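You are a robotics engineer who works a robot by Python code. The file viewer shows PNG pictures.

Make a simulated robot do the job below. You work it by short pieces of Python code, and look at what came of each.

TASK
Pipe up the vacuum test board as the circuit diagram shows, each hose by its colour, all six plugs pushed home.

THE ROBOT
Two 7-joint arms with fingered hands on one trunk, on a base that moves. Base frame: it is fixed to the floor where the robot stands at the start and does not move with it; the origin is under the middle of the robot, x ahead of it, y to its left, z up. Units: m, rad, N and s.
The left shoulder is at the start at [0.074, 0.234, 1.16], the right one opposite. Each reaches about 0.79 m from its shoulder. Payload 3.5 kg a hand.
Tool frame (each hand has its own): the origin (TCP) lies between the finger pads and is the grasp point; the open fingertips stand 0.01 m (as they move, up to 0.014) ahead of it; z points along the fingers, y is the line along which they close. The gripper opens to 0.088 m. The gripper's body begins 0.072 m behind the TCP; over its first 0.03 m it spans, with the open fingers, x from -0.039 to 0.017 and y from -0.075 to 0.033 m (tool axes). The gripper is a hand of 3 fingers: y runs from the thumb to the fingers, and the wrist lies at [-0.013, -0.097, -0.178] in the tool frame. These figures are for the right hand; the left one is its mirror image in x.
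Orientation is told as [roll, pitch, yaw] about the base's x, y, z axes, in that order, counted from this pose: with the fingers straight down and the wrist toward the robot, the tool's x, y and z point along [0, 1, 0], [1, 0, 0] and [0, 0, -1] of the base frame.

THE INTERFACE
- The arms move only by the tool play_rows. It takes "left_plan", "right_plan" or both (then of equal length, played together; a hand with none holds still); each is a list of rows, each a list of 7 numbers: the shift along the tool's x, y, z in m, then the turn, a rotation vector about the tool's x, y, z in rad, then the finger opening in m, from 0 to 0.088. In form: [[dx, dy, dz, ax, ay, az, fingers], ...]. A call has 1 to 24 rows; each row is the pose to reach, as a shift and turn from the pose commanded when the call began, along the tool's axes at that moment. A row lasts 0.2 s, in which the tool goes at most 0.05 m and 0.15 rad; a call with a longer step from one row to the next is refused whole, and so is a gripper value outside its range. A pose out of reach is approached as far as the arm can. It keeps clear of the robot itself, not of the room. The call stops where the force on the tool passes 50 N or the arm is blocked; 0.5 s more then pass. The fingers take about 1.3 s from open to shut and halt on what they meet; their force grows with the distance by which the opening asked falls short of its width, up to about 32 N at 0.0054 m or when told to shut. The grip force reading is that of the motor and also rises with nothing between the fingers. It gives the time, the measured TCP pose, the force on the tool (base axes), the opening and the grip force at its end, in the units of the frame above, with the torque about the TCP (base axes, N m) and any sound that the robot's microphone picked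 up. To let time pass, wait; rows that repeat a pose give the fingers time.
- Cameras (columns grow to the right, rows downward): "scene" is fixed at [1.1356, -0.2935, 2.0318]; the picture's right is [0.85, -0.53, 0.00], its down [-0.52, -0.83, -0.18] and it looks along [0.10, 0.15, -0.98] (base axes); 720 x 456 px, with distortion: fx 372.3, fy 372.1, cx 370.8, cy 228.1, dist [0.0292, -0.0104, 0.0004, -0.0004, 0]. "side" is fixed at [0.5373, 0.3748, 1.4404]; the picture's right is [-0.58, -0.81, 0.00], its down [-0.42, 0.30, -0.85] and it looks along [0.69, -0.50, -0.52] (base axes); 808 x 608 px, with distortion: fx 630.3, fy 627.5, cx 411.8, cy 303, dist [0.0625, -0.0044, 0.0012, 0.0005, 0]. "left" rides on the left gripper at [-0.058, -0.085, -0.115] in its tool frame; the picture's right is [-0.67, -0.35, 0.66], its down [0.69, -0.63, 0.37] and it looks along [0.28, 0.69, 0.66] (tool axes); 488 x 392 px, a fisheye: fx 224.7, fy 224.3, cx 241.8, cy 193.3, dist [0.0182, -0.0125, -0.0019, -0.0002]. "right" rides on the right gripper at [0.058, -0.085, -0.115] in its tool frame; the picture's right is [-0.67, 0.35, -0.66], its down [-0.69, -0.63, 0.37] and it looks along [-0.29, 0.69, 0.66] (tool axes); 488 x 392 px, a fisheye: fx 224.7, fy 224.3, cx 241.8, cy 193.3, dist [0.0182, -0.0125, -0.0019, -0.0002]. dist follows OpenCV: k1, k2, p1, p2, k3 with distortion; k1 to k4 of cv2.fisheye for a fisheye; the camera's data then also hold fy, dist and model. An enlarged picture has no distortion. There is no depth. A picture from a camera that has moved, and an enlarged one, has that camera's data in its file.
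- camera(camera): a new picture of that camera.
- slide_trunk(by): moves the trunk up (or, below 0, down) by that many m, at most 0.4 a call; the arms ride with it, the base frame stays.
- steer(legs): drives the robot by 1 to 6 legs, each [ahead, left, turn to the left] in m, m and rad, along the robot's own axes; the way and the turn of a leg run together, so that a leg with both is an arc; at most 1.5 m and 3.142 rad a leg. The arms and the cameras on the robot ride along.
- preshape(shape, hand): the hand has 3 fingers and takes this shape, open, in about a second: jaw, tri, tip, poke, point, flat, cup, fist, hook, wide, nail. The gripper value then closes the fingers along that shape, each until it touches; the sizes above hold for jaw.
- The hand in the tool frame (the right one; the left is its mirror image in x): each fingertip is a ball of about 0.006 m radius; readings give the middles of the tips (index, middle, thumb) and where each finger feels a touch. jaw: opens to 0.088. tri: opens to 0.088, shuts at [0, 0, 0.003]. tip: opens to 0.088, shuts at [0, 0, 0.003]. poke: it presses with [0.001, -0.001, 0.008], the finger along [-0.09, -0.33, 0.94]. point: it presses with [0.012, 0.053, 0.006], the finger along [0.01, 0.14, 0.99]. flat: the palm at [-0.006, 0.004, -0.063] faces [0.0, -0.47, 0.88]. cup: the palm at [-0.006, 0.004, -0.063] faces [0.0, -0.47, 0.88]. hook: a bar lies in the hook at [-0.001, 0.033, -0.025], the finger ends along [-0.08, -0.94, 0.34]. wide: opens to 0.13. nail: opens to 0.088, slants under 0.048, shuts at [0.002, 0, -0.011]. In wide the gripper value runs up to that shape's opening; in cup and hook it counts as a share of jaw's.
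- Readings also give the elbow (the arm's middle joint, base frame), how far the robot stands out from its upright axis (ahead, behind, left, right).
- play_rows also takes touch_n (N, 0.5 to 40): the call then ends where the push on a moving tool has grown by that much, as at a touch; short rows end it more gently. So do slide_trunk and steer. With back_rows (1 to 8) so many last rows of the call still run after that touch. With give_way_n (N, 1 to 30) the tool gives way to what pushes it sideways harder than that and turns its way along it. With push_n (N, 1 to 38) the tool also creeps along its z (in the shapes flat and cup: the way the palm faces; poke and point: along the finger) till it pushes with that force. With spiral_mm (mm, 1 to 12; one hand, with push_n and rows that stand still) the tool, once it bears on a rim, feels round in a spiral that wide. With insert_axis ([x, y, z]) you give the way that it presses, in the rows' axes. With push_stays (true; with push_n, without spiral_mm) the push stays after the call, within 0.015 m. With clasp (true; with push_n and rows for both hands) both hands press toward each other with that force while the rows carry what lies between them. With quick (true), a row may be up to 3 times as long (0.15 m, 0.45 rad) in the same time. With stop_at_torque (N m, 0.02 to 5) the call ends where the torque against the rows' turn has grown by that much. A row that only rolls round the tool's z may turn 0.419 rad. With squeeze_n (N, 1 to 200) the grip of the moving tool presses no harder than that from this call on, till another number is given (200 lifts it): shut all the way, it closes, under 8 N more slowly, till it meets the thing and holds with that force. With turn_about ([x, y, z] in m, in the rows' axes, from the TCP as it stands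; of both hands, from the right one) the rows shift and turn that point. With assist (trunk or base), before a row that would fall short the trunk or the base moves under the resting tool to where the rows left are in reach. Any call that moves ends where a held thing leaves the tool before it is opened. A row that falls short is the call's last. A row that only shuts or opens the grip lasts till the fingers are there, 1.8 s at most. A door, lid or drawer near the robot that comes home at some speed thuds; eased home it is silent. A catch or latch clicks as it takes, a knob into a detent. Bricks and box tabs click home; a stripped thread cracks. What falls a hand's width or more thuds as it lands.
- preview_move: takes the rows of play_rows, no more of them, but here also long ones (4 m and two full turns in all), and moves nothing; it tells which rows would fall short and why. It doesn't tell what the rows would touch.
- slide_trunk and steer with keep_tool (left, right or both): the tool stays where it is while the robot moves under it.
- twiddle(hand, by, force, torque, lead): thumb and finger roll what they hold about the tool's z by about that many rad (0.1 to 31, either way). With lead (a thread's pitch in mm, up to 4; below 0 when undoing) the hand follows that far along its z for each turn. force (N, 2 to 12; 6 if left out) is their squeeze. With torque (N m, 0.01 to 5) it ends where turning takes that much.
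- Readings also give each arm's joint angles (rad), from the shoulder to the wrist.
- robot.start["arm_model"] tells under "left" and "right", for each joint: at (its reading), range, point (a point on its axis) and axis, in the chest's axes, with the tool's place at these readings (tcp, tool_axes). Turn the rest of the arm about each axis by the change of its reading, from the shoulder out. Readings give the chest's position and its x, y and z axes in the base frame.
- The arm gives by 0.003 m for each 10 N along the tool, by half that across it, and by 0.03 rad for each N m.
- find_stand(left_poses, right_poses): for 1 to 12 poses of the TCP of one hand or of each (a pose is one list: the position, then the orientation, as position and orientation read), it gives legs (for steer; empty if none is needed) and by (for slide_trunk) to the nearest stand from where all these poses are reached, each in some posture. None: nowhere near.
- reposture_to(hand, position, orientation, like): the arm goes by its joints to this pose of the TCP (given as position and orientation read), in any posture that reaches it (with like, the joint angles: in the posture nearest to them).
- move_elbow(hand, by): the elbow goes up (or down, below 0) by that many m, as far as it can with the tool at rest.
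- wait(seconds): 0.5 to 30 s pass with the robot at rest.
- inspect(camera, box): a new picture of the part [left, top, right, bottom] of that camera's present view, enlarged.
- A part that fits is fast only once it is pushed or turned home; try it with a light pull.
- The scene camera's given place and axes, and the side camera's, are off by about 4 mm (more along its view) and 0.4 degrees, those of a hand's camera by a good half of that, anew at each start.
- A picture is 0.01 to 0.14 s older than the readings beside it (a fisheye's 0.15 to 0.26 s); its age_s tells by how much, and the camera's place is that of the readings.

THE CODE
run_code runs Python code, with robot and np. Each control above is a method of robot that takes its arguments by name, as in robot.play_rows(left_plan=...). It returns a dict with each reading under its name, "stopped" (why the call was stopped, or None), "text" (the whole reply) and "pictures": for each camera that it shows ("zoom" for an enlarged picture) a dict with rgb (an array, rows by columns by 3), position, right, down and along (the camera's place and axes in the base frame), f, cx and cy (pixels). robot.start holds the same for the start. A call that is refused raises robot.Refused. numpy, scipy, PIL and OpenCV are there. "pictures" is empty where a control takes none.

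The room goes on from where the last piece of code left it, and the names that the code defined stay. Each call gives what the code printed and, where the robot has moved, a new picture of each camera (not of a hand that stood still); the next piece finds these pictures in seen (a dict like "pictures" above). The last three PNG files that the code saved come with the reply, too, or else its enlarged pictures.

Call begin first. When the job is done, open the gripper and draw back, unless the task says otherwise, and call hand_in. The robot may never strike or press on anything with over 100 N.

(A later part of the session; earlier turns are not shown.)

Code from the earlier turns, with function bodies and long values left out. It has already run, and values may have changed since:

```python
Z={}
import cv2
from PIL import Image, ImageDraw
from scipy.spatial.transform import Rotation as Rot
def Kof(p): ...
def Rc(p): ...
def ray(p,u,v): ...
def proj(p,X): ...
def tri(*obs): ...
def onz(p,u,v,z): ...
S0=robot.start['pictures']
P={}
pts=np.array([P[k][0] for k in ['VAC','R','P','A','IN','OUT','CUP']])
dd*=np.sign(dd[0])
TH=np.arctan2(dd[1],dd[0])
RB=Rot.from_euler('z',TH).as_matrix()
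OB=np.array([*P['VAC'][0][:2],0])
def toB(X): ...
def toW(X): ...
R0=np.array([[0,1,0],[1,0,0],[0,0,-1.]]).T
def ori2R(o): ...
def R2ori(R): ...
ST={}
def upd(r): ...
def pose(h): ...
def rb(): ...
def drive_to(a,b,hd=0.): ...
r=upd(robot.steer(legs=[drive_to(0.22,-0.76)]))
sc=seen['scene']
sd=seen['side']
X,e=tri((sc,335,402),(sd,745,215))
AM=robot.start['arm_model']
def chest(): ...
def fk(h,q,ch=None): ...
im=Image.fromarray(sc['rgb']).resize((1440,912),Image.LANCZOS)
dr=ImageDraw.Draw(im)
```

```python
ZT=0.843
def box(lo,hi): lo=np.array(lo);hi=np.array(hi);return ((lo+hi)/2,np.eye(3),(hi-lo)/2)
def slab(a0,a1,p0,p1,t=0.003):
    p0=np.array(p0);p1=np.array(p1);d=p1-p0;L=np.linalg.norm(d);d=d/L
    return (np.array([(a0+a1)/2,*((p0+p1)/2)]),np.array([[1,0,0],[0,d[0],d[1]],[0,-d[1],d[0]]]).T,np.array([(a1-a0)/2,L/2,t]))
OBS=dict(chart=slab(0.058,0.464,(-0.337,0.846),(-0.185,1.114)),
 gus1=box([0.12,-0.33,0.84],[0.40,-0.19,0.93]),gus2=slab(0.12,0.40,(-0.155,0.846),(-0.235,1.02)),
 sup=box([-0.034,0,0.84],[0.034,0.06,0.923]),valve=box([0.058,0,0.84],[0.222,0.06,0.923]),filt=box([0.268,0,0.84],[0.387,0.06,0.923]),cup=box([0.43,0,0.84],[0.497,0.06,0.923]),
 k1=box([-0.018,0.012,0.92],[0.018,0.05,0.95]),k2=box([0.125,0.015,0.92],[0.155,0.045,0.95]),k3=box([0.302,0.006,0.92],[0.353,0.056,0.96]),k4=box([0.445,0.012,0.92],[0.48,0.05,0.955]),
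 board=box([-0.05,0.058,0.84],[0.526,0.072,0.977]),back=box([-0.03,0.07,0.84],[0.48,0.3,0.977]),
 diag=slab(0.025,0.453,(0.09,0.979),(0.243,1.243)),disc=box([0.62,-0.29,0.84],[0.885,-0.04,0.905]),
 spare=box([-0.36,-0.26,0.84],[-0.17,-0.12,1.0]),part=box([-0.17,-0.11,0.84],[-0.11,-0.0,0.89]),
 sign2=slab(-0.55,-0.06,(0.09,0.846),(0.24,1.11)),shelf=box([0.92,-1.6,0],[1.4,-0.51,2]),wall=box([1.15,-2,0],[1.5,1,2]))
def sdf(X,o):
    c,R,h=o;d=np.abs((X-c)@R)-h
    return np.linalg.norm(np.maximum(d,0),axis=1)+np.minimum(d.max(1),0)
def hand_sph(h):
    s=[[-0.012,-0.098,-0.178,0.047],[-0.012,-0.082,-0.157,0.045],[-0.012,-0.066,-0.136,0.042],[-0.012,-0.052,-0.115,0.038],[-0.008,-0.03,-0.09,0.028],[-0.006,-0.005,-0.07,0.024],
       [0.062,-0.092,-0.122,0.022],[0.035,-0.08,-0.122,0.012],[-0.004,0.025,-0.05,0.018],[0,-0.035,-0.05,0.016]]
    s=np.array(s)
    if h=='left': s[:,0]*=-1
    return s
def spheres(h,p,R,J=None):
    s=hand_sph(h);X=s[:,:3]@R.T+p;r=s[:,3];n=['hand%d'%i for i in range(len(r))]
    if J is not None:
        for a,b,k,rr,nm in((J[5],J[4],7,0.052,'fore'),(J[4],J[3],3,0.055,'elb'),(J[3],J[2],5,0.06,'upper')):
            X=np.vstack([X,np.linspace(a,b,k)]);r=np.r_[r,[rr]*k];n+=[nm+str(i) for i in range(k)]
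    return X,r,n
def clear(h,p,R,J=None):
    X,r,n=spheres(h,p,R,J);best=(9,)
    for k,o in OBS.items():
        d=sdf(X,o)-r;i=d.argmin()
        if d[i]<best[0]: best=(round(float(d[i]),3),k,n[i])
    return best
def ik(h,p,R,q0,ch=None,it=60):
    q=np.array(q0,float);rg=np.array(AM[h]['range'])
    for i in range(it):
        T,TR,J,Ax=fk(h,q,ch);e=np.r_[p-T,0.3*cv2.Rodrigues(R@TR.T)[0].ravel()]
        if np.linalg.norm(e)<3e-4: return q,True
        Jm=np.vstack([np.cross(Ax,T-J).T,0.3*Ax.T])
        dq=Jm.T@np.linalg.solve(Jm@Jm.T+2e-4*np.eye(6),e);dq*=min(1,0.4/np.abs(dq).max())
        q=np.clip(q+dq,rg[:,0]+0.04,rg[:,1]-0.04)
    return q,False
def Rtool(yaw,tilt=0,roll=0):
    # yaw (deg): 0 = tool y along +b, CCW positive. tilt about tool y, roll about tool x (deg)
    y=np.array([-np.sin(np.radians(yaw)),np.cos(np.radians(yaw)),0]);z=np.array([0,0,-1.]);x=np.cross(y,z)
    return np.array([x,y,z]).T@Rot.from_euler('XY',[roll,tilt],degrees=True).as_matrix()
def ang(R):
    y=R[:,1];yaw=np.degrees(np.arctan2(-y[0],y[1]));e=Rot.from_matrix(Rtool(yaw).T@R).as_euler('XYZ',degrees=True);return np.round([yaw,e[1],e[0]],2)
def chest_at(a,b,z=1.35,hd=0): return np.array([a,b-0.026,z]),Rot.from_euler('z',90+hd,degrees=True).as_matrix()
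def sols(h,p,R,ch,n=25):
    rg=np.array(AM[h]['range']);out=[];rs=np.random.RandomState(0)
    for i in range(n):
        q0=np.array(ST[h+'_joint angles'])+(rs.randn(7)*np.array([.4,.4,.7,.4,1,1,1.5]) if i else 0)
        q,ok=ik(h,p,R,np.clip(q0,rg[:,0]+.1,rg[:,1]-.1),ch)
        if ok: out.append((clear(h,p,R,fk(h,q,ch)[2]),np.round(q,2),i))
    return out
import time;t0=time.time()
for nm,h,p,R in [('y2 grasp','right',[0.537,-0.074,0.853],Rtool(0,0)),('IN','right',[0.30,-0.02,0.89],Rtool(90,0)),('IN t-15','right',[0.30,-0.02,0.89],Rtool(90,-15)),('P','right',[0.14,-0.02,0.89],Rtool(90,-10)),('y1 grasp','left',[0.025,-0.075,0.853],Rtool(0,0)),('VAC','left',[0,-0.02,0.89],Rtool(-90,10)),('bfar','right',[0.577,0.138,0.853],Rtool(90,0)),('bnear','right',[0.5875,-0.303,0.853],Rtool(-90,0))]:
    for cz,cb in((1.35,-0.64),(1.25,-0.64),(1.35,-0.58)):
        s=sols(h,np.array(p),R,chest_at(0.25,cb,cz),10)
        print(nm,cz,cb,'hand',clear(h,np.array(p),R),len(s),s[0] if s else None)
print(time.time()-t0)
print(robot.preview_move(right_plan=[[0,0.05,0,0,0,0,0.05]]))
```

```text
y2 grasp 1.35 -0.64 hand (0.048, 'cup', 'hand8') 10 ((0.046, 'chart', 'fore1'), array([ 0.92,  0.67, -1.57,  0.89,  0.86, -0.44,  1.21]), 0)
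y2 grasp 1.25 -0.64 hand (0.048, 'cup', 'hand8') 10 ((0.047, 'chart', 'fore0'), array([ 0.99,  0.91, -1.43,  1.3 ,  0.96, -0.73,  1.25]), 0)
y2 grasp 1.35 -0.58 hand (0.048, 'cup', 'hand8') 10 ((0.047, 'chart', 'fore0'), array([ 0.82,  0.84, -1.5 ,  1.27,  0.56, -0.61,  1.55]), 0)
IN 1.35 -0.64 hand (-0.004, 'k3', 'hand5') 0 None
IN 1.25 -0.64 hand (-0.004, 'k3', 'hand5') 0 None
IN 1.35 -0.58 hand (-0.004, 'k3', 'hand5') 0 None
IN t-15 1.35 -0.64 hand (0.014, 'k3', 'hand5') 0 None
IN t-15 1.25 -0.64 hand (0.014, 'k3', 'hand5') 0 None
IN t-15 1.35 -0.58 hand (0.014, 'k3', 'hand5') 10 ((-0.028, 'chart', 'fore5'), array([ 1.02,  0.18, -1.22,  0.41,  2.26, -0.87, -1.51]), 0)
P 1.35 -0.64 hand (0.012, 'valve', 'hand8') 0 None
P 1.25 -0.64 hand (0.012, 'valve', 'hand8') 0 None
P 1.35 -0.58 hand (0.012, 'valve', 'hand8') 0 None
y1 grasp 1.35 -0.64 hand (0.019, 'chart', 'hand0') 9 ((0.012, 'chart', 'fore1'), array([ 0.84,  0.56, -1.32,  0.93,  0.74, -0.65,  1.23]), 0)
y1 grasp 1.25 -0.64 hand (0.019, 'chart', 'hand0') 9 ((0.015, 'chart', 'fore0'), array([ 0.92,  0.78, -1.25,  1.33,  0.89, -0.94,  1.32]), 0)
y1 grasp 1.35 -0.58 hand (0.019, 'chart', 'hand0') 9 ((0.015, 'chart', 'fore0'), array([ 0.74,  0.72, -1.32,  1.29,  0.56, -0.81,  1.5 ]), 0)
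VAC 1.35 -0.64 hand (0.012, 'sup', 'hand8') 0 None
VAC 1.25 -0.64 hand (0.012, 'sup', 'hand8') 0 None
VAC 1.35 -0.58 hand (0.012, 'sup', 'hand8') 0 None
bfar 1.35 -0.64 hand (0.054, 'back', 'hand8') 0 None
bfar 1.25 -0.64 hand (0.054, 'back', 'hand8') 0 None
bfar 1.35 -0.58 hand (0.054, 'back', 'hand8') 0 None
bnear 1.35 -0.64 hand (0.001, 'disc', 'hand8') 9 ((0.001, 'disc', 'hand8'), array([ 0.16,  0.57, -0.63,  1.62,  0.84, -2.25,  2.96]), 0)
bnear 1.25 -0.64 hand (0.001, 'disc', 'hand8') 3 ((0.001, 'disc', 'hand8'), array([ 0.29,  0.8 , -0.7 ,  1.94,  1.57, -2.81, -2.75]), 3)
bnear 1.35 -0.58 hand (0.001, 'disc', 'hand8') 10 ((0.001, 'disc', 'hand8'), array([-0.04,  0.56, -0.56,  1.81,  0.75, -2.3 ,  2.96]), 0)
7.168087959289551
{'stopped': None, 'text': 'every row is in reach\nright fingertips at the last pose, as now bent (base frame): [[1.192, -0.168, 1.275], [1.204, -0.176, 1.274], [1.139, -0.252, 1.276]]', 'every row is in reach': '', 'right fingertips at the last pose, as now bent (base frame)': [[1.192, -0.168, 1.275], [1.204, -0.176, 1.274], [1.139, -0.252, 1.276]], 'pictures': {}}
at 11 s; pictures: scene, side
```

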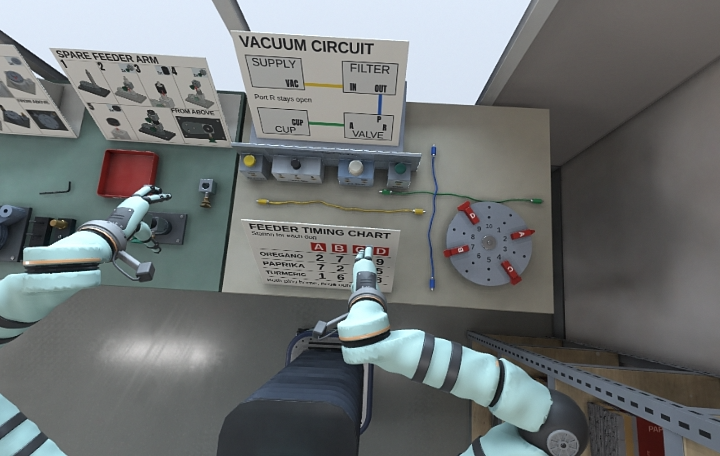

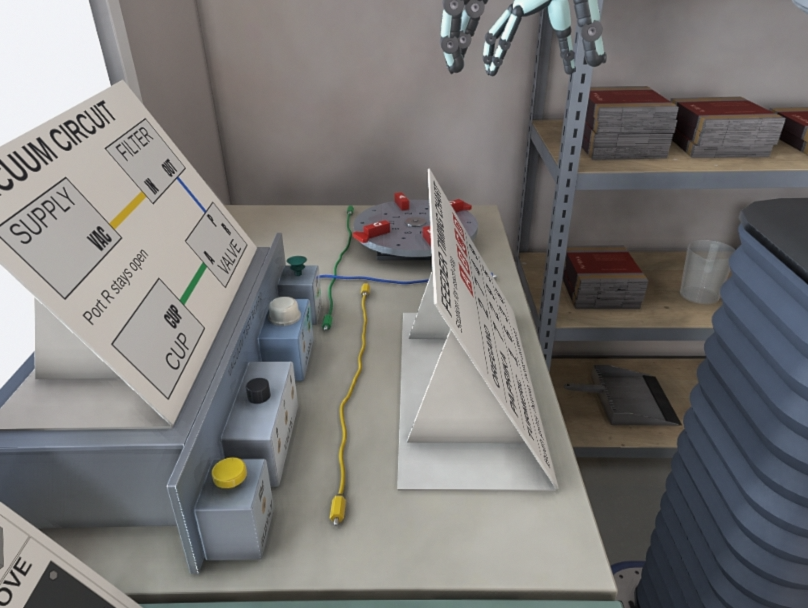

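```python
sd=seen['side']
for (u,v) in [(743,210),(712,300),(690,400),(668,500),(643,600)]:
    o,d=ray(sd,u,v);o=toB(o);d=RB.T@d
    print((u,v),[np.round(o+d*(a-o[0])/d[0],3) for a in (0.28,0.33,0.38)])
def chest_at(a,b,z=1.35,hd=0):
    R=Rot.from_euler('z',90+hd,degrees=True).as_matrix(); return np.array([a,b,z])-0.026*R[:,0],R
cases=[('y2 grasp',[0.537,-0.074,0.853],Rtool(0,-10)),('IN',[0.30,-0.02,0.89],Rtool(90,-10)),('P',[0.14,-0.02,0.89],Rtool(90,-10)),('y1 grasp',[0.025,-0.075,0.853],Rtool(180,-10)),('VAC',[0,-0.02,0.89],Rtool(90,-10)),('bfar',[0.577,0.138,0.853],Rtool(90,-10)),('g1',[0.42,-0.05,0.853],Rtool(180,-10)),('CUP',[0.463,-0.02,0.89],Rtool(90,-10))]
for hd,bb in((45,-0.63),(75,-0.62),(90,-0.60)):
  for nm,p,R in cases:
    out=[]
    for aa in (0.2,0.35,0.5,0.62):
        s=sols('right',np.array(p),R,chest_at(aa,bb,1.35,hd),4)
        out.append((aa,)+((s[0][0],s[0][2]) if s else (None,)))
    print(hd,nm,out)
```

```text
(743, 210) [array([ 0.28 , -0.584,  1.117]), array([ 0.33 , -0.612,  1.096]), array([ 0.38 , -0.64 ,  1.075])]
(712, 300) [array([ 0.28 , -0.579,  0.983]), array([ 0.33 , -0.607,  0.953]), array([ 0.38 , -0.634,  0.923])]
(690, 400) [array([ 0.28 , -0.589,  0.803]), array([ 0.33 , -0.618,  0.761]), array([ 0.38 , -0.646,  0.719])]
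(668, 500) [array([ 0.28 , -0.6  ,  0.582]), array([ 0.33 , -0.629,  0.525]), array([ 0.38 , -0.658,  0.469])]
(643, 600) [array([ 0.28 , -0.607,  0.307]), array([ 0.33 , -0.636,  0.232]), array([ 0.38 , -0.666,  0.157])]
45 y2 grasp [(0.2, (0.011, 'chart', 'fore2'), 0), (0.35, (0.022, 'chart', 'fore0'), 0), (0.5, (0.022, 'chart', 'fore0'), 0), (0.62, (0.022, 'chart', 'fore0'), 0)]
45 IN [(0.2, (0.008, 'k3', 'hand5'), 0), (0.35, (0.008, 'k3', 'hand5'), 0), (0.5, (0.008, 'k3', 'hand5'), 0), (0.62, None)]
45 P [(0.2, (0.012, 'valve', 'hand8'), 0), (0.35, (0.012, 'valve', 'hand8'), 0), (0.5, None), (0.62, None)]
45 y1 grasp [(0.2, None), (0.35, None), (0.5, None), (0.62, None)]
45 VAC [(0.2, (0.012, 'sup', 'hand8'), 0), (0.35, None), (0.5, None), (0.62, None)]
45 bfar [(0.2, None), (0.35, None), (0.5, None), (0.62, None)]
45 g1 [(0.2, None), (0.35, None), (0.5, None), (0.62, None)]
45 CUP [(0.2, (0.012, 'cup', 'hand8'), 0), (0.35, (0.012, 'cup', 'hand8'), 0), (0.5, (0.012, 'cup', 'hand8'), 0), (0.62, (0.012, 'cup', 'hand8'), 0)]
75 y2 grasp [(0.2, (-0.045, 'chart', 'fore3'), 3), (0.35, (0.022, 'chart', 'fore1'), 0), (0.5, None), (0.62, (0.022, 'chart', 'fore0'), 0)]
75 IN [(0.2, (-0.054, 'chart', 'elb1'), 1), (0.35, (-0.057, 'chart', 'elb0'), 1), (0.5, (0.008, 'k3', 'hand5'), 0), (0.62, (0.008, 'k3', 'hand5'), 0)]
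75 P [(0.2, (-0.057, 'chart', 'elb0'), 1), (0.35, (0.012, 'valve', 'hand8'), 0), (0.5, (0.012, 'valve', 'hand8'), 0), (0.62, None)]
75 y1 grasp [(0.2, (-0.0, 'k2', 'hand6'), 0), (0.35, None), (0.5, None), (0.62, None)]
75 VAC [(0.2, (0.012, 'sup', 'hand8'), 0), (0.35, (0.012, 'sup', 'hand8'), 0), (0.5, None), (0.62, None)]
75 bfar [(0.2, None), (0.35, None), (0.5, None), (0.62, None)]
75 g1 [(0.2, (-0.014, 'k4', 'hand3'), 0), (0.35, (-0.014, 'k4', 'hand3'), 0), (0.5, (-0.014, 'k4', 'hand3'), 0), (0.62, (-0.014, 'k4', 'hand3'), 0)]
75 CUP [(0.2, (-0.053, 'chart', 'elb1'), 1), (0.35, (-0.054, 'chart', 'elb1'), 1), (0.5, (-0.044, 'chart', 'elb0'), 1), (0.62, (0.012, 'cup', 'hand8'), 0)]
90 y2 grasp [(0.2, None), (0.35, (0.013, 'chart', 'fore2'), 3), (0.5, (0.022, 'chart', 'fore0'), 0), (0.62, None)]
90 IN [(0.2, (-0.058, 'chart', 'elb1'), 3), (0.35, (-0.039, 'chart', 'elb0'), 1), (0.5, (0.008, 'k3', 'hand5'), 0), (0.62, (0.008, 'k3', 'hand5'), 0)]
90 P [(0.2, (-0.04, 'chart', 'elb0'), 1), (0.35, (0.012, 'valve', 'hand8'), 0), (0.5, (0.012, 'valve', 'hand8'), 0), (0.62, (0.012, 'valve', 'hand8'), 0)]
90 y1 grasp [(0.2, (-0.0, 'k2', 'hand6'), 0), (0.35, (-0.0, 'k2', 'hand6'), 0), (0.5, None), (0.62, None)]
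90 VAC [(0.2, (0.012, 'sup', 'hand8'), 0), (0.35, (0.012, 'sup', 'hand8'), 0), (0.5, (0.012, 'sup', 'hand8'), 0), (0.62, None)]
90 bfar [(0.2, None), (0.35, None), (0.5, None), (0.62, (0.049, 'board', 'hand8'), 1)]
90 g1 [(0.2, None), (0.35, (-0.014, 'k4', 'hand3'), 0), (0.5, (-0.014, 'k4', 'hand3'), 0), (0.62, (-0.014, 'k4', 'hand3'), 0)]
90 CUP [(0.2, (-0.049, 'chart', 'elb1'), 3), (0.35, (-0.058, 'chart', 'elb1'), 3), (0.5, (-0.04, 'chart', 'elb1'), 1), (0.62, (-0.02, 'chart', 'elb0'), 1)]
at 11 s; pictures: none, as the robot has not moved
```

```python
def turn_to(hd): return [0,0,float(np.radians(hd)-rb()[1])]
r=upd(robot.steer(legs=[turn_to(45)])); print(r['stopped'],rb())
r=upd(robot.steer(legs=[drive_to(0.33,-0.70)])); print(r['stopped'],rb(),r['stands out'])
print(pose('right'),pose('left')[0])
```

```text
None (array([ 0.2167, -0.7604]), np.float64(0.7954606601795655))
None (array([ 0.3313, -0.7011]), np.float64(0.7884606601795654)) [0.581, 0.258, 0.497, 0.511]
(array([ 0.1391, -0.2741,  1.2743]), array([[-0.7042, -0.71  , -0.0049],
       [-0.71  ,  0.7042, -0.0007],
       [ 0.004 ,  0.003 , -1.    ]])) [-0.1805 -0.4857  1.3569]
at 15 s; pictures: scene, right, left, side
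```

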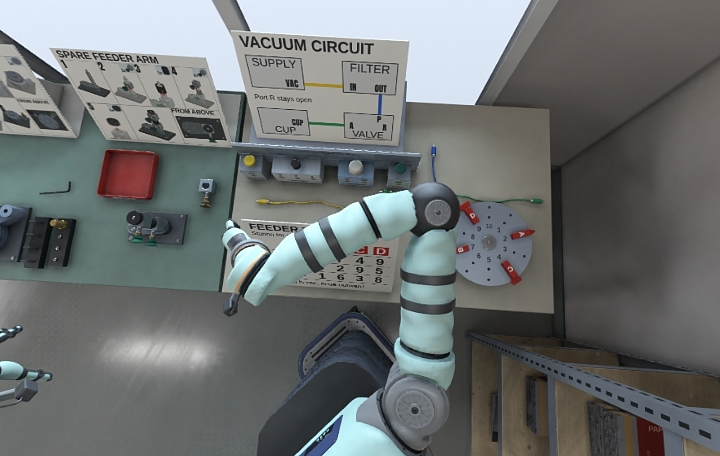

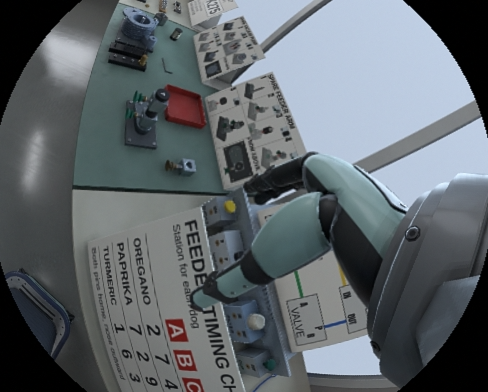

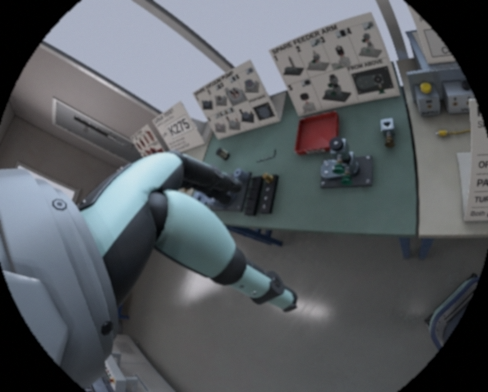

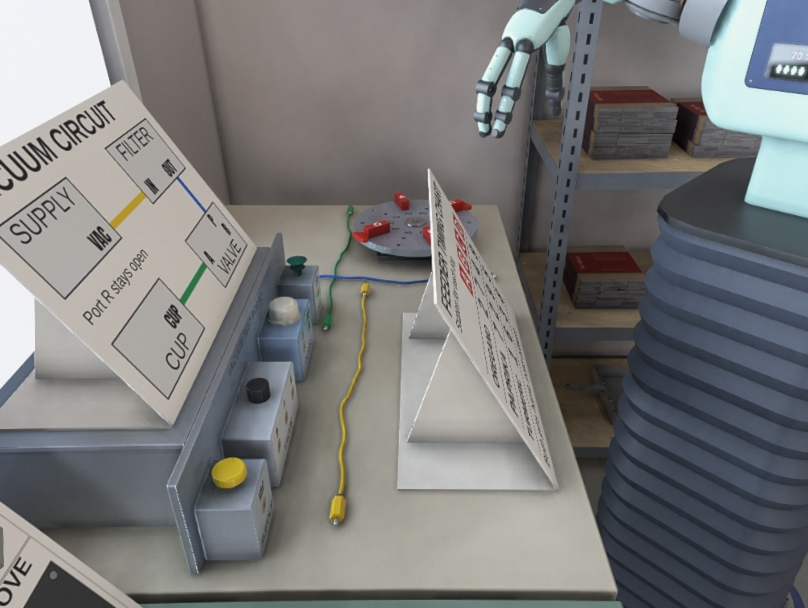

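```python
sd=seen['side'];sc=seen['scene']
for (u,v) in [(657,210),(640,262),(628,310),(611,400),(597,520)]:
    o,d=ray(sd,u,v);o=toB(o);d=RB.T@d
    print((u,v),[np.round(o+d*(a-o[0])/d[0],3) for a in (0.28,0.33,0.38)])
print(toB(onz(sc,355,362,1.08)),toB(onz(sc,356,308,0.05)),toB(onz(sc,356,312,0.25)))
Image.fromarray(robot.inspect(camera='scene',box=[250,280,470,440])['pictures']['zoom']['rgb']).save('z1.png')
Image.fromarray(robot.inspect(camera='left',box=[330,170,488,380])['pictures']['zoom']['rgb']).save('z2.png')
```

```text
(657, 210) [array([ 0.28 , -0.477,  1.118]), array([ 0.33 , -0.498,  1.097]), array([ 0.38 , -0.519,  1.076])]
(640, 262) [array([ 0.28 , -0.47 ,  1.043]), array([ 0.33 , -0.49 ,  1.017]), array([ 0.38, -0.51,  0.99])]
(628, 310) [array([ 0.28 , -0.467,  0.966]), array([ 0.33 , -0.488,  0.935]), array([ 0.38 , -0.508,  0.904])]
(611, 400) [array([ 0.28 , -0.47 ,  0.802]), array([ 0.33, -0.49,  0.76]), array([ 0.38 , -0.511,  0.718])]
(597, 520) [array([ 0.28 , -0.488,  0.53 ]), array([ 0.33, -0.51,  0.47]), array([ 0.38 , -0.531,  0.41 ])]
[ 0.3681 -0.5142  1.08  ] [ 0.3238 -0.4205  0.05  ] [ 0.3324 -0.432   0.25  ]
at 15 s; pictures: z1.png, z2.png
```

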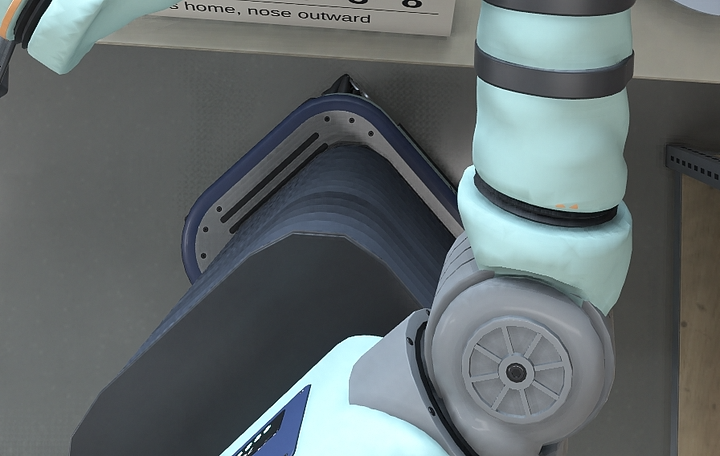

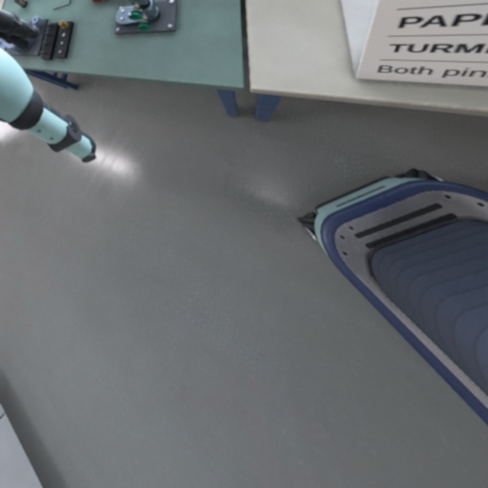

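```python
from scipy.spatial.transform import Slerp
GR={'left':0.088,'right':0.088}
def rel(p0,R0_,p,R,g): return [*map(float,R0_.T@(p-p0)),*map(float,Rot.from_matrix(R0_.T@R).as_rotvec()),float(g)]
def path(p0,R0_,wps,step,astep):
    out=[];pp,RR=p0,R0_
    for p,R in wps:
        p=np.array(p,float);rv=Rot.from_matrix(RR.T@R).as_rotvec()
        n=max(1,int(np.ceil(max(np.linalg.norm(p-pp)/step,np.linalg.norm(rv)/astep))))
        for i in range(1,n+1): out.append((pp+(p-pp)*i/n,RR@Rot.from_rotvec(rv*i/n).as_matrix()))
        pp,RR=p,R
    return out
def simpath(h,ps,q=None,ch=None):
    q=ST[h+'_joint angles'] if q is None else q;worst=(9,);bad=0
    for p,R in ps:
        q,ok=ik(h,p,R,q,ch);bad+=not ok;c=clear(h,p,R,fk(h,q,ch)[2])
        if c[0]<worst[0]: worst=c
    return worst,bad,np.round(q,2)
def status(h):
    p,R=pose(h);J=fk(h,ST[h+'_joint angles'])[2]
    print(h,'p',p,'ang',ang(R),'w',ST[h+'_gripper_width'],'gf',ST[h+'_grip_force'],'F',np.round(RB.T@ST[h+'_force'],1),'clr',clear(h,p,R,J),'q',np.round(ST[h+'_joint angles'],2),'stop',ST['stopped'])
def go(h,wps,g=None,step=0.03,astep=0.1,minclr=0.0,chunk=24,quiet=False,**kw):
    if g is not None: GR[h]=g
    p0,R0_=pose(h);ps=path(p0,R0_,wps,step,astep)
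    w,bad,q=simpath(h,ps)
    if w[0]<minclr: print('NOT MOVED: clearance',w,bad,q);return None
    if bad: print('ik misses',bad)
    for i in range(0,len(ps),chunk):
        p0,R0_=pose(h);rows=[rel(p0,R0_,p,R,GR[h]) for p,R in ps[i:i+chunk]]
        pv=robot.preview_move(**{h+'_plan':rows})
        if 'every row is in reach' not in pv: print('NOT MOVED:',pv['text']);return None
        r=upd(robot.play_rows(**{h+'_plan':rows},**kw))
        if r['stopped']: print('STOPPED',r['stopped']);break
        p0,R0_=pose(h)
        if np.linalg.norm(p0-ps[min(i+chunk,len(ps))-1][0])>0.012: print('FELL SHORT',r['text']);break
    if not quiet: status(h)
    return r
def grip(h,g,n=1,**kw):
    GR[h]=g;r=upd(robot.play_rows(**{h+'_plan':[[0,0,0,0,0,0,float(g)]]*n},**kw));status(h);print(ST[h+'_fingertips'],[l for l in r['text'].split('\n') if 'touch' in l or 'sound' in l or 'hear' in l]);return r
def look(cam,X,half,name=None):
    c=robot.camera(camera=cam)['pictures'][cam];u,v=proj(c,toW(X));H,W=c['rgb'].shape[:2]
    hw=half*(W/H if cam in('scene','side') else 1)
    bx=[int(max(0,u-hw)),int(max(0,v-half)),int(min(W,u+hw)),int(min(H,v+half))]
    z=robot.inspect(camera=cam,box=bx)['pictures']['zoom']
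    if name: Image.fromarray(z['rgb']).save(name+'.png');Z[name]=z
    return z
def triB(*o):
    X,e=tri(*o);return toB(X),e
r=upd(robot.steer(legs=[drive_to(0.33,-0.615)])); print(r['stopped'],rb())
go('right',[([0.40,-0.10,1.25],Rtool(30)),([0.545,-0.074,1.15],Rtool(0))],g=0.04,minclr=0.02)
```

```text
None (array([ 0.3329, -0.6149]), np.float64(0.7854606601795653))
ik misses 6
right p [ 0.5454 -0.0814  1.1549] ang [ 0.03 -0.11 -0.23] w 0.0397 gf 0.1 F [0.2 0.3 0. ] clr (0.123, 'chart', 'hand9') q [ 1.27  2.43 -1.83  2.43  1.08 -0.94  1.71] stop None
at 21 s; pictures: scene, right, left, side
```

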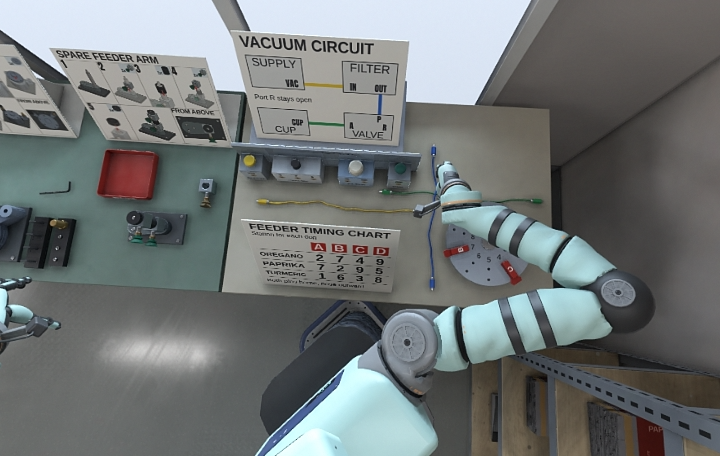

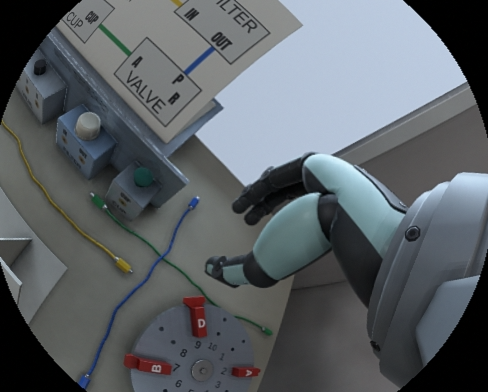

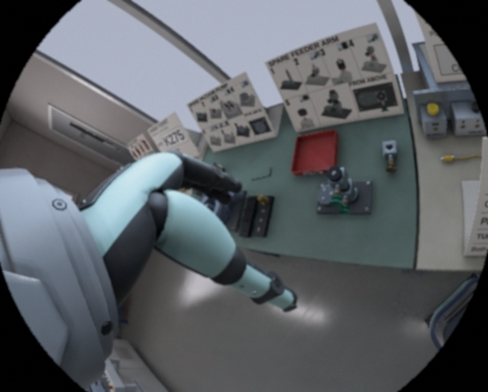

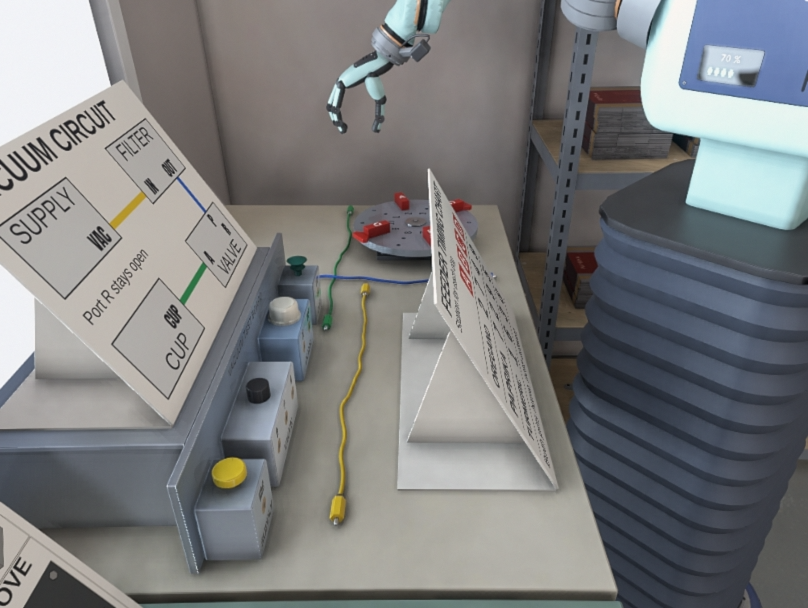

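```python
go('right',[([0.585,-0.068,1.10],Rtool(0)),([0.58,-0.068,0.95],Rtool(0,-8)),([0.548,-0.074,0.905],Rtool(0,-8))],g=0.035,minclr=0.015)
look('right',[0.537,-0.074,0.851],50,'h1');look('side',[0.537,-0.074,0.87],60,'s1');look('scene',[0.537,-0.074,0.87],40,'c1')
```

```text
right p [ 0.5457 -0.0725  0.9042] ang [-0.26 -7.85 -0.06] w 0.0339 gf 0.1 F [ 0.  -0.4  0.2] clr (0.025, 'chart', 'fore0') q [ 0.82  1.56 -2.05  1.96  0.33 -1.07  2.72] stop None
at 24 s; pictures: scene, right, side, h1.png, s1.png, c1.png
```

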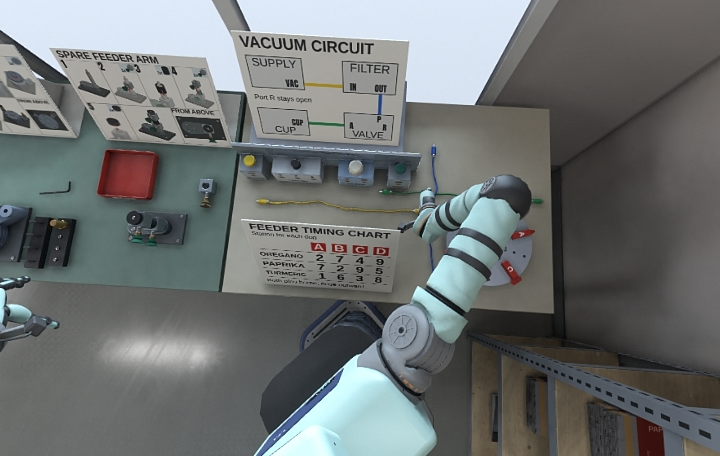

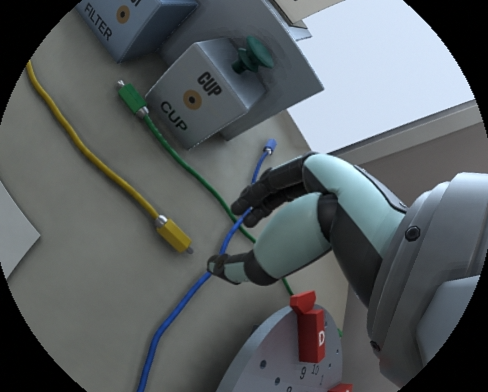

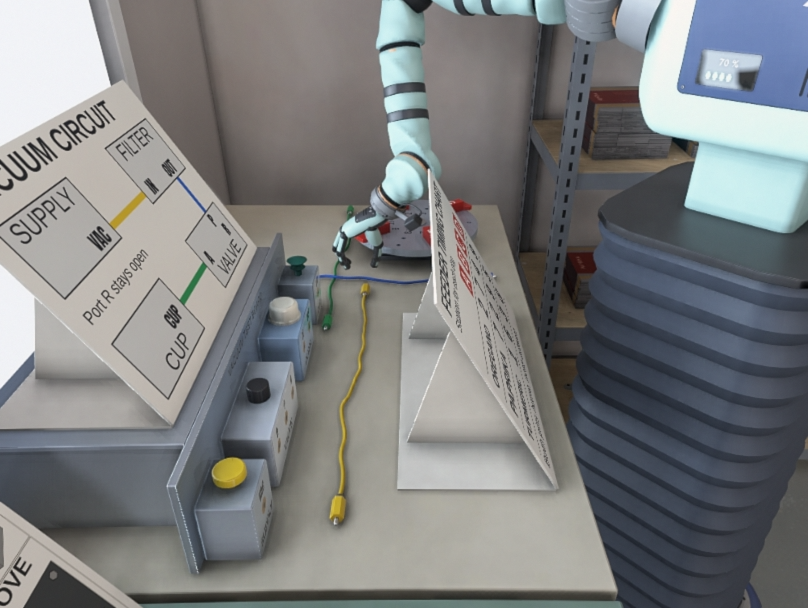

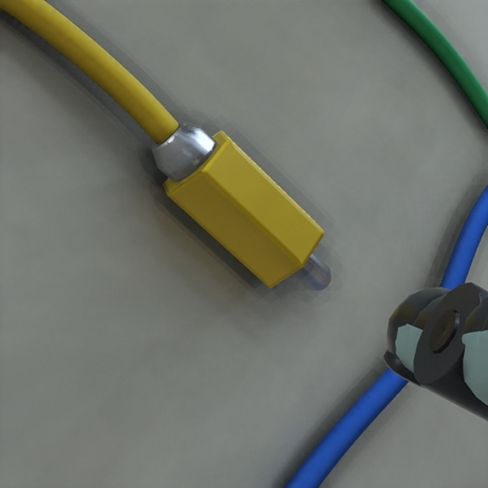

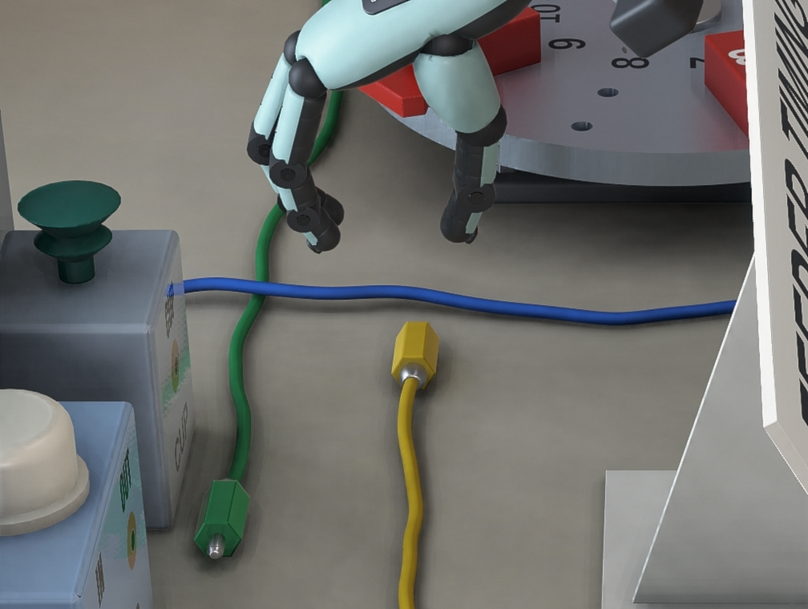

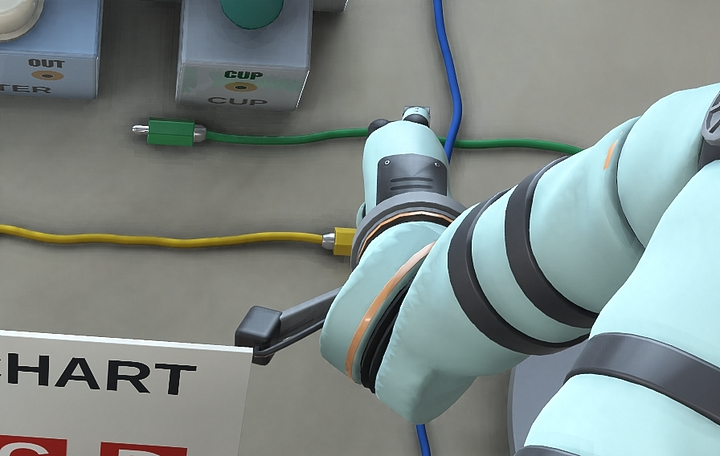

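```python
h1,s1,c1=Z['h1'],Z['s1'],Z['c1']
print('coneback',triB((h1,173,138),(s1,410,380),(c1,323,241)),triB((h1,173,138),(s1,410,380)),triB((h1,173,138),(c1,323,241)))
print('top back L',triB((h1,203,169),(s1,405,356)),'top back R',triB((h1,230,139),(s1,394,361)))
for n,uv in dict(coneback=(173,138),tip=(324,281),backvertN=(170,196),frontvertN=(271,288)).items(): print(n,[toB(onz(h1,*uv,z)) for z in (0.848,0.851)])
for n,uv in dict(tbN=(203,169),tbF=(230,139),tfN=(303,263),tfF=(325,233)).items(): print(n,[toB(onz(h1,*uv,z)) for z in (0.856,0.859)])
p,R=pose('right');tips=np.array(ST['right_fingertips'])@R.T+p;print(tips)
print('side tips',proj(s1,toW(tips)))
print('cup',proj(seen['right'],toW([0.4631,0,0.8886])))
hz=look('right',[0.45,0,0.875],55,'h2')
```

```text
coneback (array([ 0.5139, -0.0765,  0.8528]), [0.0031, 0.0006, 0.0028]) (array([ 0.5103, -0.0773,  0.8552]), [0.0007, 0.0007]) (array([ 0.5154, -0.073 ,  0.843 ]), [0.0026, 0.0026])
top back L (array([ 0.5177, -0.0772,  0.8594]), [0.0031, 0.0031]) top back R (array([ 0.5175, -0.0714,  0.8587]), [0.0009, 0.0009])
coneback [array([ 0.5118, -0.0743,  0.848 ]), array([ 0.5111, -0.0759,  0.851 ])]
tip [array([ 0.5542, -0.0743,  0.848 ]), array([ 0.5527, -0.0759,  0.851 ])]
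backvertN [array([ 0.5184, -0.0829,  0.848 ]), array([ 0.5175, -0.0842,  0.851 ])]
frontvertN [array([ 0.5452, -0.0828,  0.848 ]), array([ 0.5439, -0.0842,  0.851 ])]
tbN [array([ 0.5176, -0.0788,  0.856 ]), array([ 0.5167, -0.0804,  0.859 ])]
tbF [array([ 0.518 , -0.0709,  0.856 ]), array([ 0.5171, -0.0726,  0.859 ])]
tfN [array([ 0.5443, -0.0788,  0.856 ]), array([ 0.5428, -0.0803,  0.859 ])]
tfF [array([ 0.5447, -0.0711,  0.856 ]), array([ 0.5433, -0.0728,  0.859 ])]
[[ 0.5413 -0.0491  0.9008]
 [ 0.5553 -0.0494  0.901 ]
 [ 0.5453 -0.0966  0.9017]]
side tips [[334.0765 228.8359]
 [337.9172 210.3558]
 [465.709  221.2348]]
cup [195.5105 107.963 ]
at 24 s; pictures: h2.png
```

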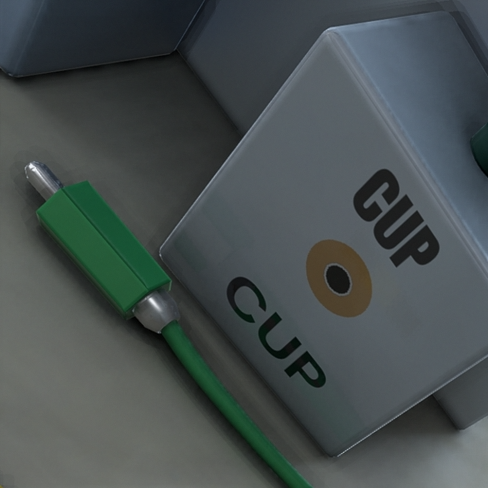

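```python
PORT={k:toB(P[k][0]) for k in ['VAC','R','P','A','IN','OUT','CUP']}
def projB(z,X): return proj(z,toW(X))
def rayB(z,u,v):
    o,d=ray(z,u,v);return toB(o),RB.T@d
def ring(z,X,dbg=None):
    # rectify the face around X, find the orange ring's centre
    s=0.0001;n=321;g=(np.arange(n)-n//2)*s;A,Zz=np.meshgrid(g,-g)
    W=np.stack([X[0]+A.ravel(),np.full(n*n,X[1]),X[2]+Zz.ravel()],1)
    c=(toW(W)-z['position'])@Rc(z);uv=np.stack([z['cx']+z['f']*c[:,0]/c[:,2],z['cy']+z['f']*c[:,1]/c[:,2]],1).astype(np.float32).reshape(n,n,2)
    im=cv2.remap(z['rgb'],uv[...,0],uv[...,1],cv2.INTER_LINEAR);f=cv2.GaussianBlur(im.astype(np.float32),(0,0),1.5)
    o=(f[...,0]-f[...,2])/(f.sum(2)+30);bg=np.median(o);hi=np.percentile(o,96)
    if hi-bg<0.04: return None
    m=(o>(bg+hi)/2).astype(np.uint8);cs,_=cv2.findContours(m,cv2.RETR_EXTERNAL,cv2.CHAIN_APPROX_NONE)
    c=max(cs,key=cv2.contourArea)
    if len(c)<30: return None
    (cx,cy),(d1,d2),an=cv2.fitEllipse(c)
    if dbg is not None: cv2.ellipse(im,((cx,cy),(d1,d2),an),(255,0,0),1);dbg.append(im)
    Y=np.array([X[0]+(cx-n//2)*s,X[1],X[2]-(cy-n//2)*s]);return projB(z,Y),Y,(d1*s,d2*s),cv2.contourArea(c)/(np.pi*d1*d2/4)
OBSV=[];DBG=[]
def survey(names,cam='right',half=32):
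    c=robot.camera(camera=cam)['pictures'][cam]
    for k in names:
        u,v=projB(c,PORT[k]);H,W=c['rgb'].shape[:2]
        if not(half<u<W-half and half<v<H-half): continue
        z=robot.inspect(camera=cam,box=[int(u-half),int(v-half),int(u+half),int(v+half)])['pictures']['zoom'];o=ring(z,PORT[k],DBG)
        if o is None: continue
        good=abs(o[2][0]/o[2][1]-1)<0.15 and abs(o[3]-1)<0.03
        print(k,o[1],np.round(o[2],4),round(o[3],3),good)
        if good: OBSV.append(dict(cam=cam,k=k,z={a:b for a,b in z.items() if a!='rgb'},uv=o[0],pose=pose(cam) if cam in('left','right') else None))
def sheet(L,name,w=6):
    L=[cv2.resize(x,(200,200)) for x in L];L+=[L[0]*0]*(-len(L)%w)
    Image.fromarray(np.vstack([np.hstack(L[i:i+w]) for i in range(0,len(L),w)])).save(name)
survey(['CUP','OUT','IN'])
go('right',[([0.545,-0.065,0.915],Rtool(45,-8))],minclr=0.012);survey(['CUP','OUT','IN','A'])
go('right',[([0.52,-0.05,0.915],Rtool(90,-8))],minclr=0.012);survey(['CUP','OUT','IN','A'])
sheet(DBG,'dbg.png')
```

```text
CUP [0.4559 0.0001 0.8911] [0.0181 0.0183] 1.0 True
right p [ 0.5471 -0.0654  0.9161] ang [45.52 -7.96 -0.11] w 0.0339 gf 0.0 F [ 0.3 -0.2 -0.3] clr (0.055, 'cup', 'hand8') q [ 0.7   1.7  -1.98  1.84 -0.76 -0.56  2.67] stop None
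CUP [0.4567 0.0001 0.8937] [0.0182 0.0183] 1.0 True
OUT [ 0.3462 -0.0001  0.893 ] [0.0172 0.0185] 0.994 True
IN [ 0.2908 -0.      0.8924] [0.0154 0.0191] 0.963 False
ik misses 6
right p [ 0.5201 -0.0519  0.9148] ang [89.87 -8.19 -0.06] w 0.0339 gf 0.0 F [-0.5  0.2 -0.5] clr (0.051, 'cup', 'hand8') q [-0.4   1.26 -0.2   1.48 -1.21  0.72  1.38] stop None
CUP [0.4526 0.0001 0.8847] [0.0074 0.0134] 0.861 False
at 29 s; pictures: scene, right, side, dbg.png
```

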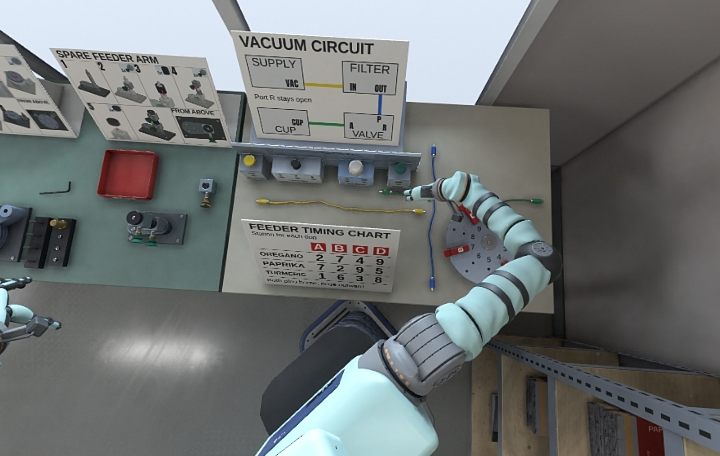

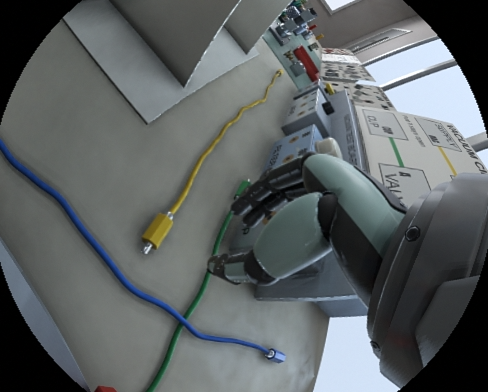

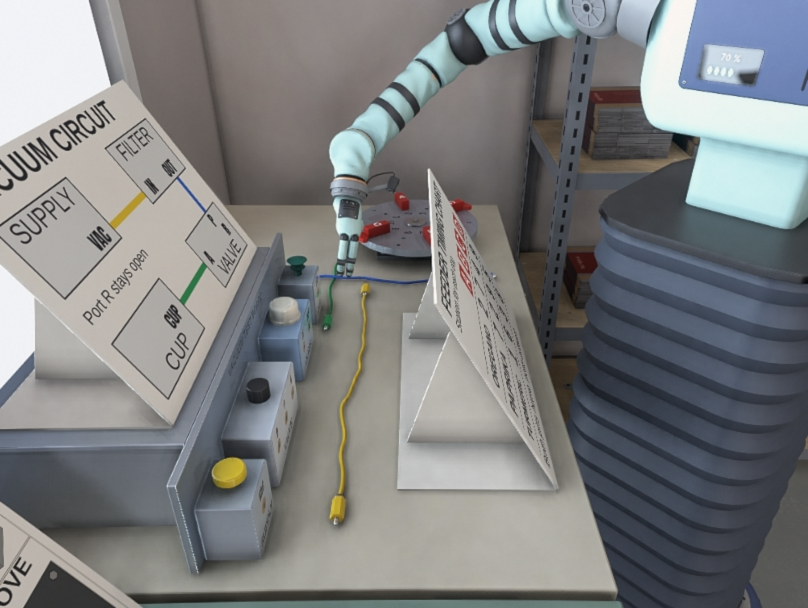

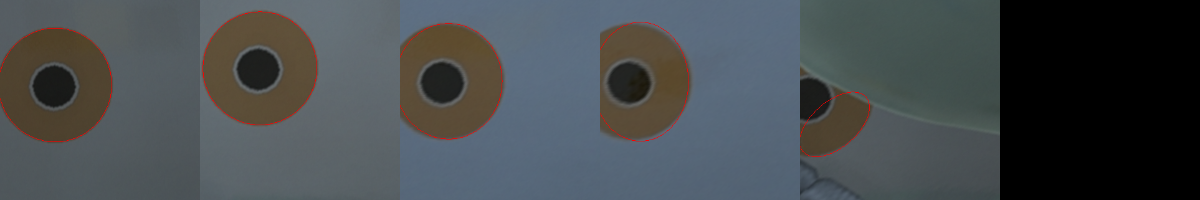

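```python
DBG=[];OBSV=OBSV[:2]
survey(list(PORT),'scene',14);survey(['VAC','R','P','A','IN','OUT'],'side',24)
for k in PORT: PORT[k]=PORT[k]+[-0.006,0,0.002]
for p,R in [([0.44,-0.05,0.915],Rtool(90,-8)),([0.38,-0.055,0.93],Rtool(65,-8)),([0.29,-0.045,0.90],Rtool(90,-8))]:
    if go('right',[(p,R)],minclr=0.012) is None: break
    survey(list(PORT))
sheet(DBG,'dbg.png',8)
```

```text
VAC [0.0018 0.     0.8935] [0.0175 0.0179] 1.0 True
R [ 0.0918 -0.0001  0.8933] [0.0173 0.0179] 0.999 True
P [0.1419 0.0002 0.8924] [0.0174 0.0179] 0.999 True
A [ 0.1922 -0.0003  0.8936] [0.0174 0.0179] 0.999 True
IN [ 0.3003 -0.      0.8922] [0.0175 0.018 ] 1.0 True
OUT [ 0.3547 -0.0001  0.8924] [0.0175 0.018 ] 0.999 True
CUP [0.4633 0.0001 0.8912] [0.0174 0.0179] 0.999 True
VAC [0.0013 0.     0.8884] [0.0181 0.0182] 1.0 True
R [ 0.0919 -0.0001  0.8885] [0.018  0.0181] 1.0 True
P [0.1433 0.0002 0.8877] [0.018  0.0181] 1.0 True
A [ 0.192  -0.0003  0.8891] [0.0179 0.0181] 1.0 True
IN [ 0.302 -0.     0.888] [0.018  0.0182] 1.0 True
OUT [ 0.3564 -0.0001  0.8881] [0.0174 0.018 ] 0.999 True
right p [ 0.4386 -0.0471  0.9151] ang [89.75 -7.56  0.29] w 0.0339 gf 0.0 F [-0.2 -0.3 -0.8] clr (0.045, 'k4', 'hand5') q [-0.15  1.28 -0.43  1.56 -1.39  0.6   1.74] stop None
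VAC [-0.0192  0.      0.8909] [0.0069 0.0185] 0.847 False
R [ 0.0726 -0.0001  0.8905] [0.012  0.0192] 0.761 False
P [0.1237 0.0002 0.8902] [0.0136 0.019 ] 0.751 False
A [ 0.1758 -0.0003  0.8906] [0.0166 0.019 ] 0.987 True
IN [ 0.2949 -0.      0.8866] [0.0041 0.0151] 0.965 False
CUP [0.4557 0.0001 0.8903] [0.017  0.0191] 0.984 True
right p [ 0.3816 -0.0569  0.9318] ang [65.23 -8.19 -0.4 ] w 0.0339 gf 0.1 F [0.2 0.9 0.4] clr (0.013, 'chart', 'fore1') q [-0.16  1.14 -0.32  1.8  -2.47  0.68  3.  ] stop None
VAC [-0.0115  0.      0.8913] [0.0177 0.0182] 0.999 True
R [ 0.0814 -0.0001  0.8916] [0.0179 0.0182] 1.0 True
P [0.1321 0.0002 0.8914] [0.018  0.0182] 1.0 True
A [ 0.1841 -0.0003  0.8919] [0.0179 0.0182] 1.0 True
IN [ 0.2938 -0.      0.8919] [0.0181 0.0182] 1.0 True
OUT [ 0.3505 -0.0001  0.8904] [0.0131 0.0174] 0.624 False
CUP [0.4583 0.0001 0.8921] [0.0181 0.0182] 0.999 True
right p [ 0.2883 -0.045   0.8994] ang [90.15 -7.91 -0.06] w 0.0339 gf 0.2 F [-0.   0.4 -0.2] clr (0.018, 'chart', 'fore4') q [ 0.21  0.98 -0.54  1.46 -2.    0.76  2.17] stop None
VAC [-0.0181  0.      0.8907] [0.0096 0.0199] 0.802 False
R [ 0.0752 -0.0001  0.8908] [0.0166 0.0193] 0.981 True
A [ 0.1851 -0.0003  0.9027] [0.013  0.0225] 0.782 False
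IN [ 0.2838 -0.      0.8821] [0.0117 0.015 ] 0.888 False
OUT [ 0.3493 -0.0001  0.8914] [0.0184 0.0186] 1.0 True
at 34 s; pictures: scene, right, side, dbg.png
```

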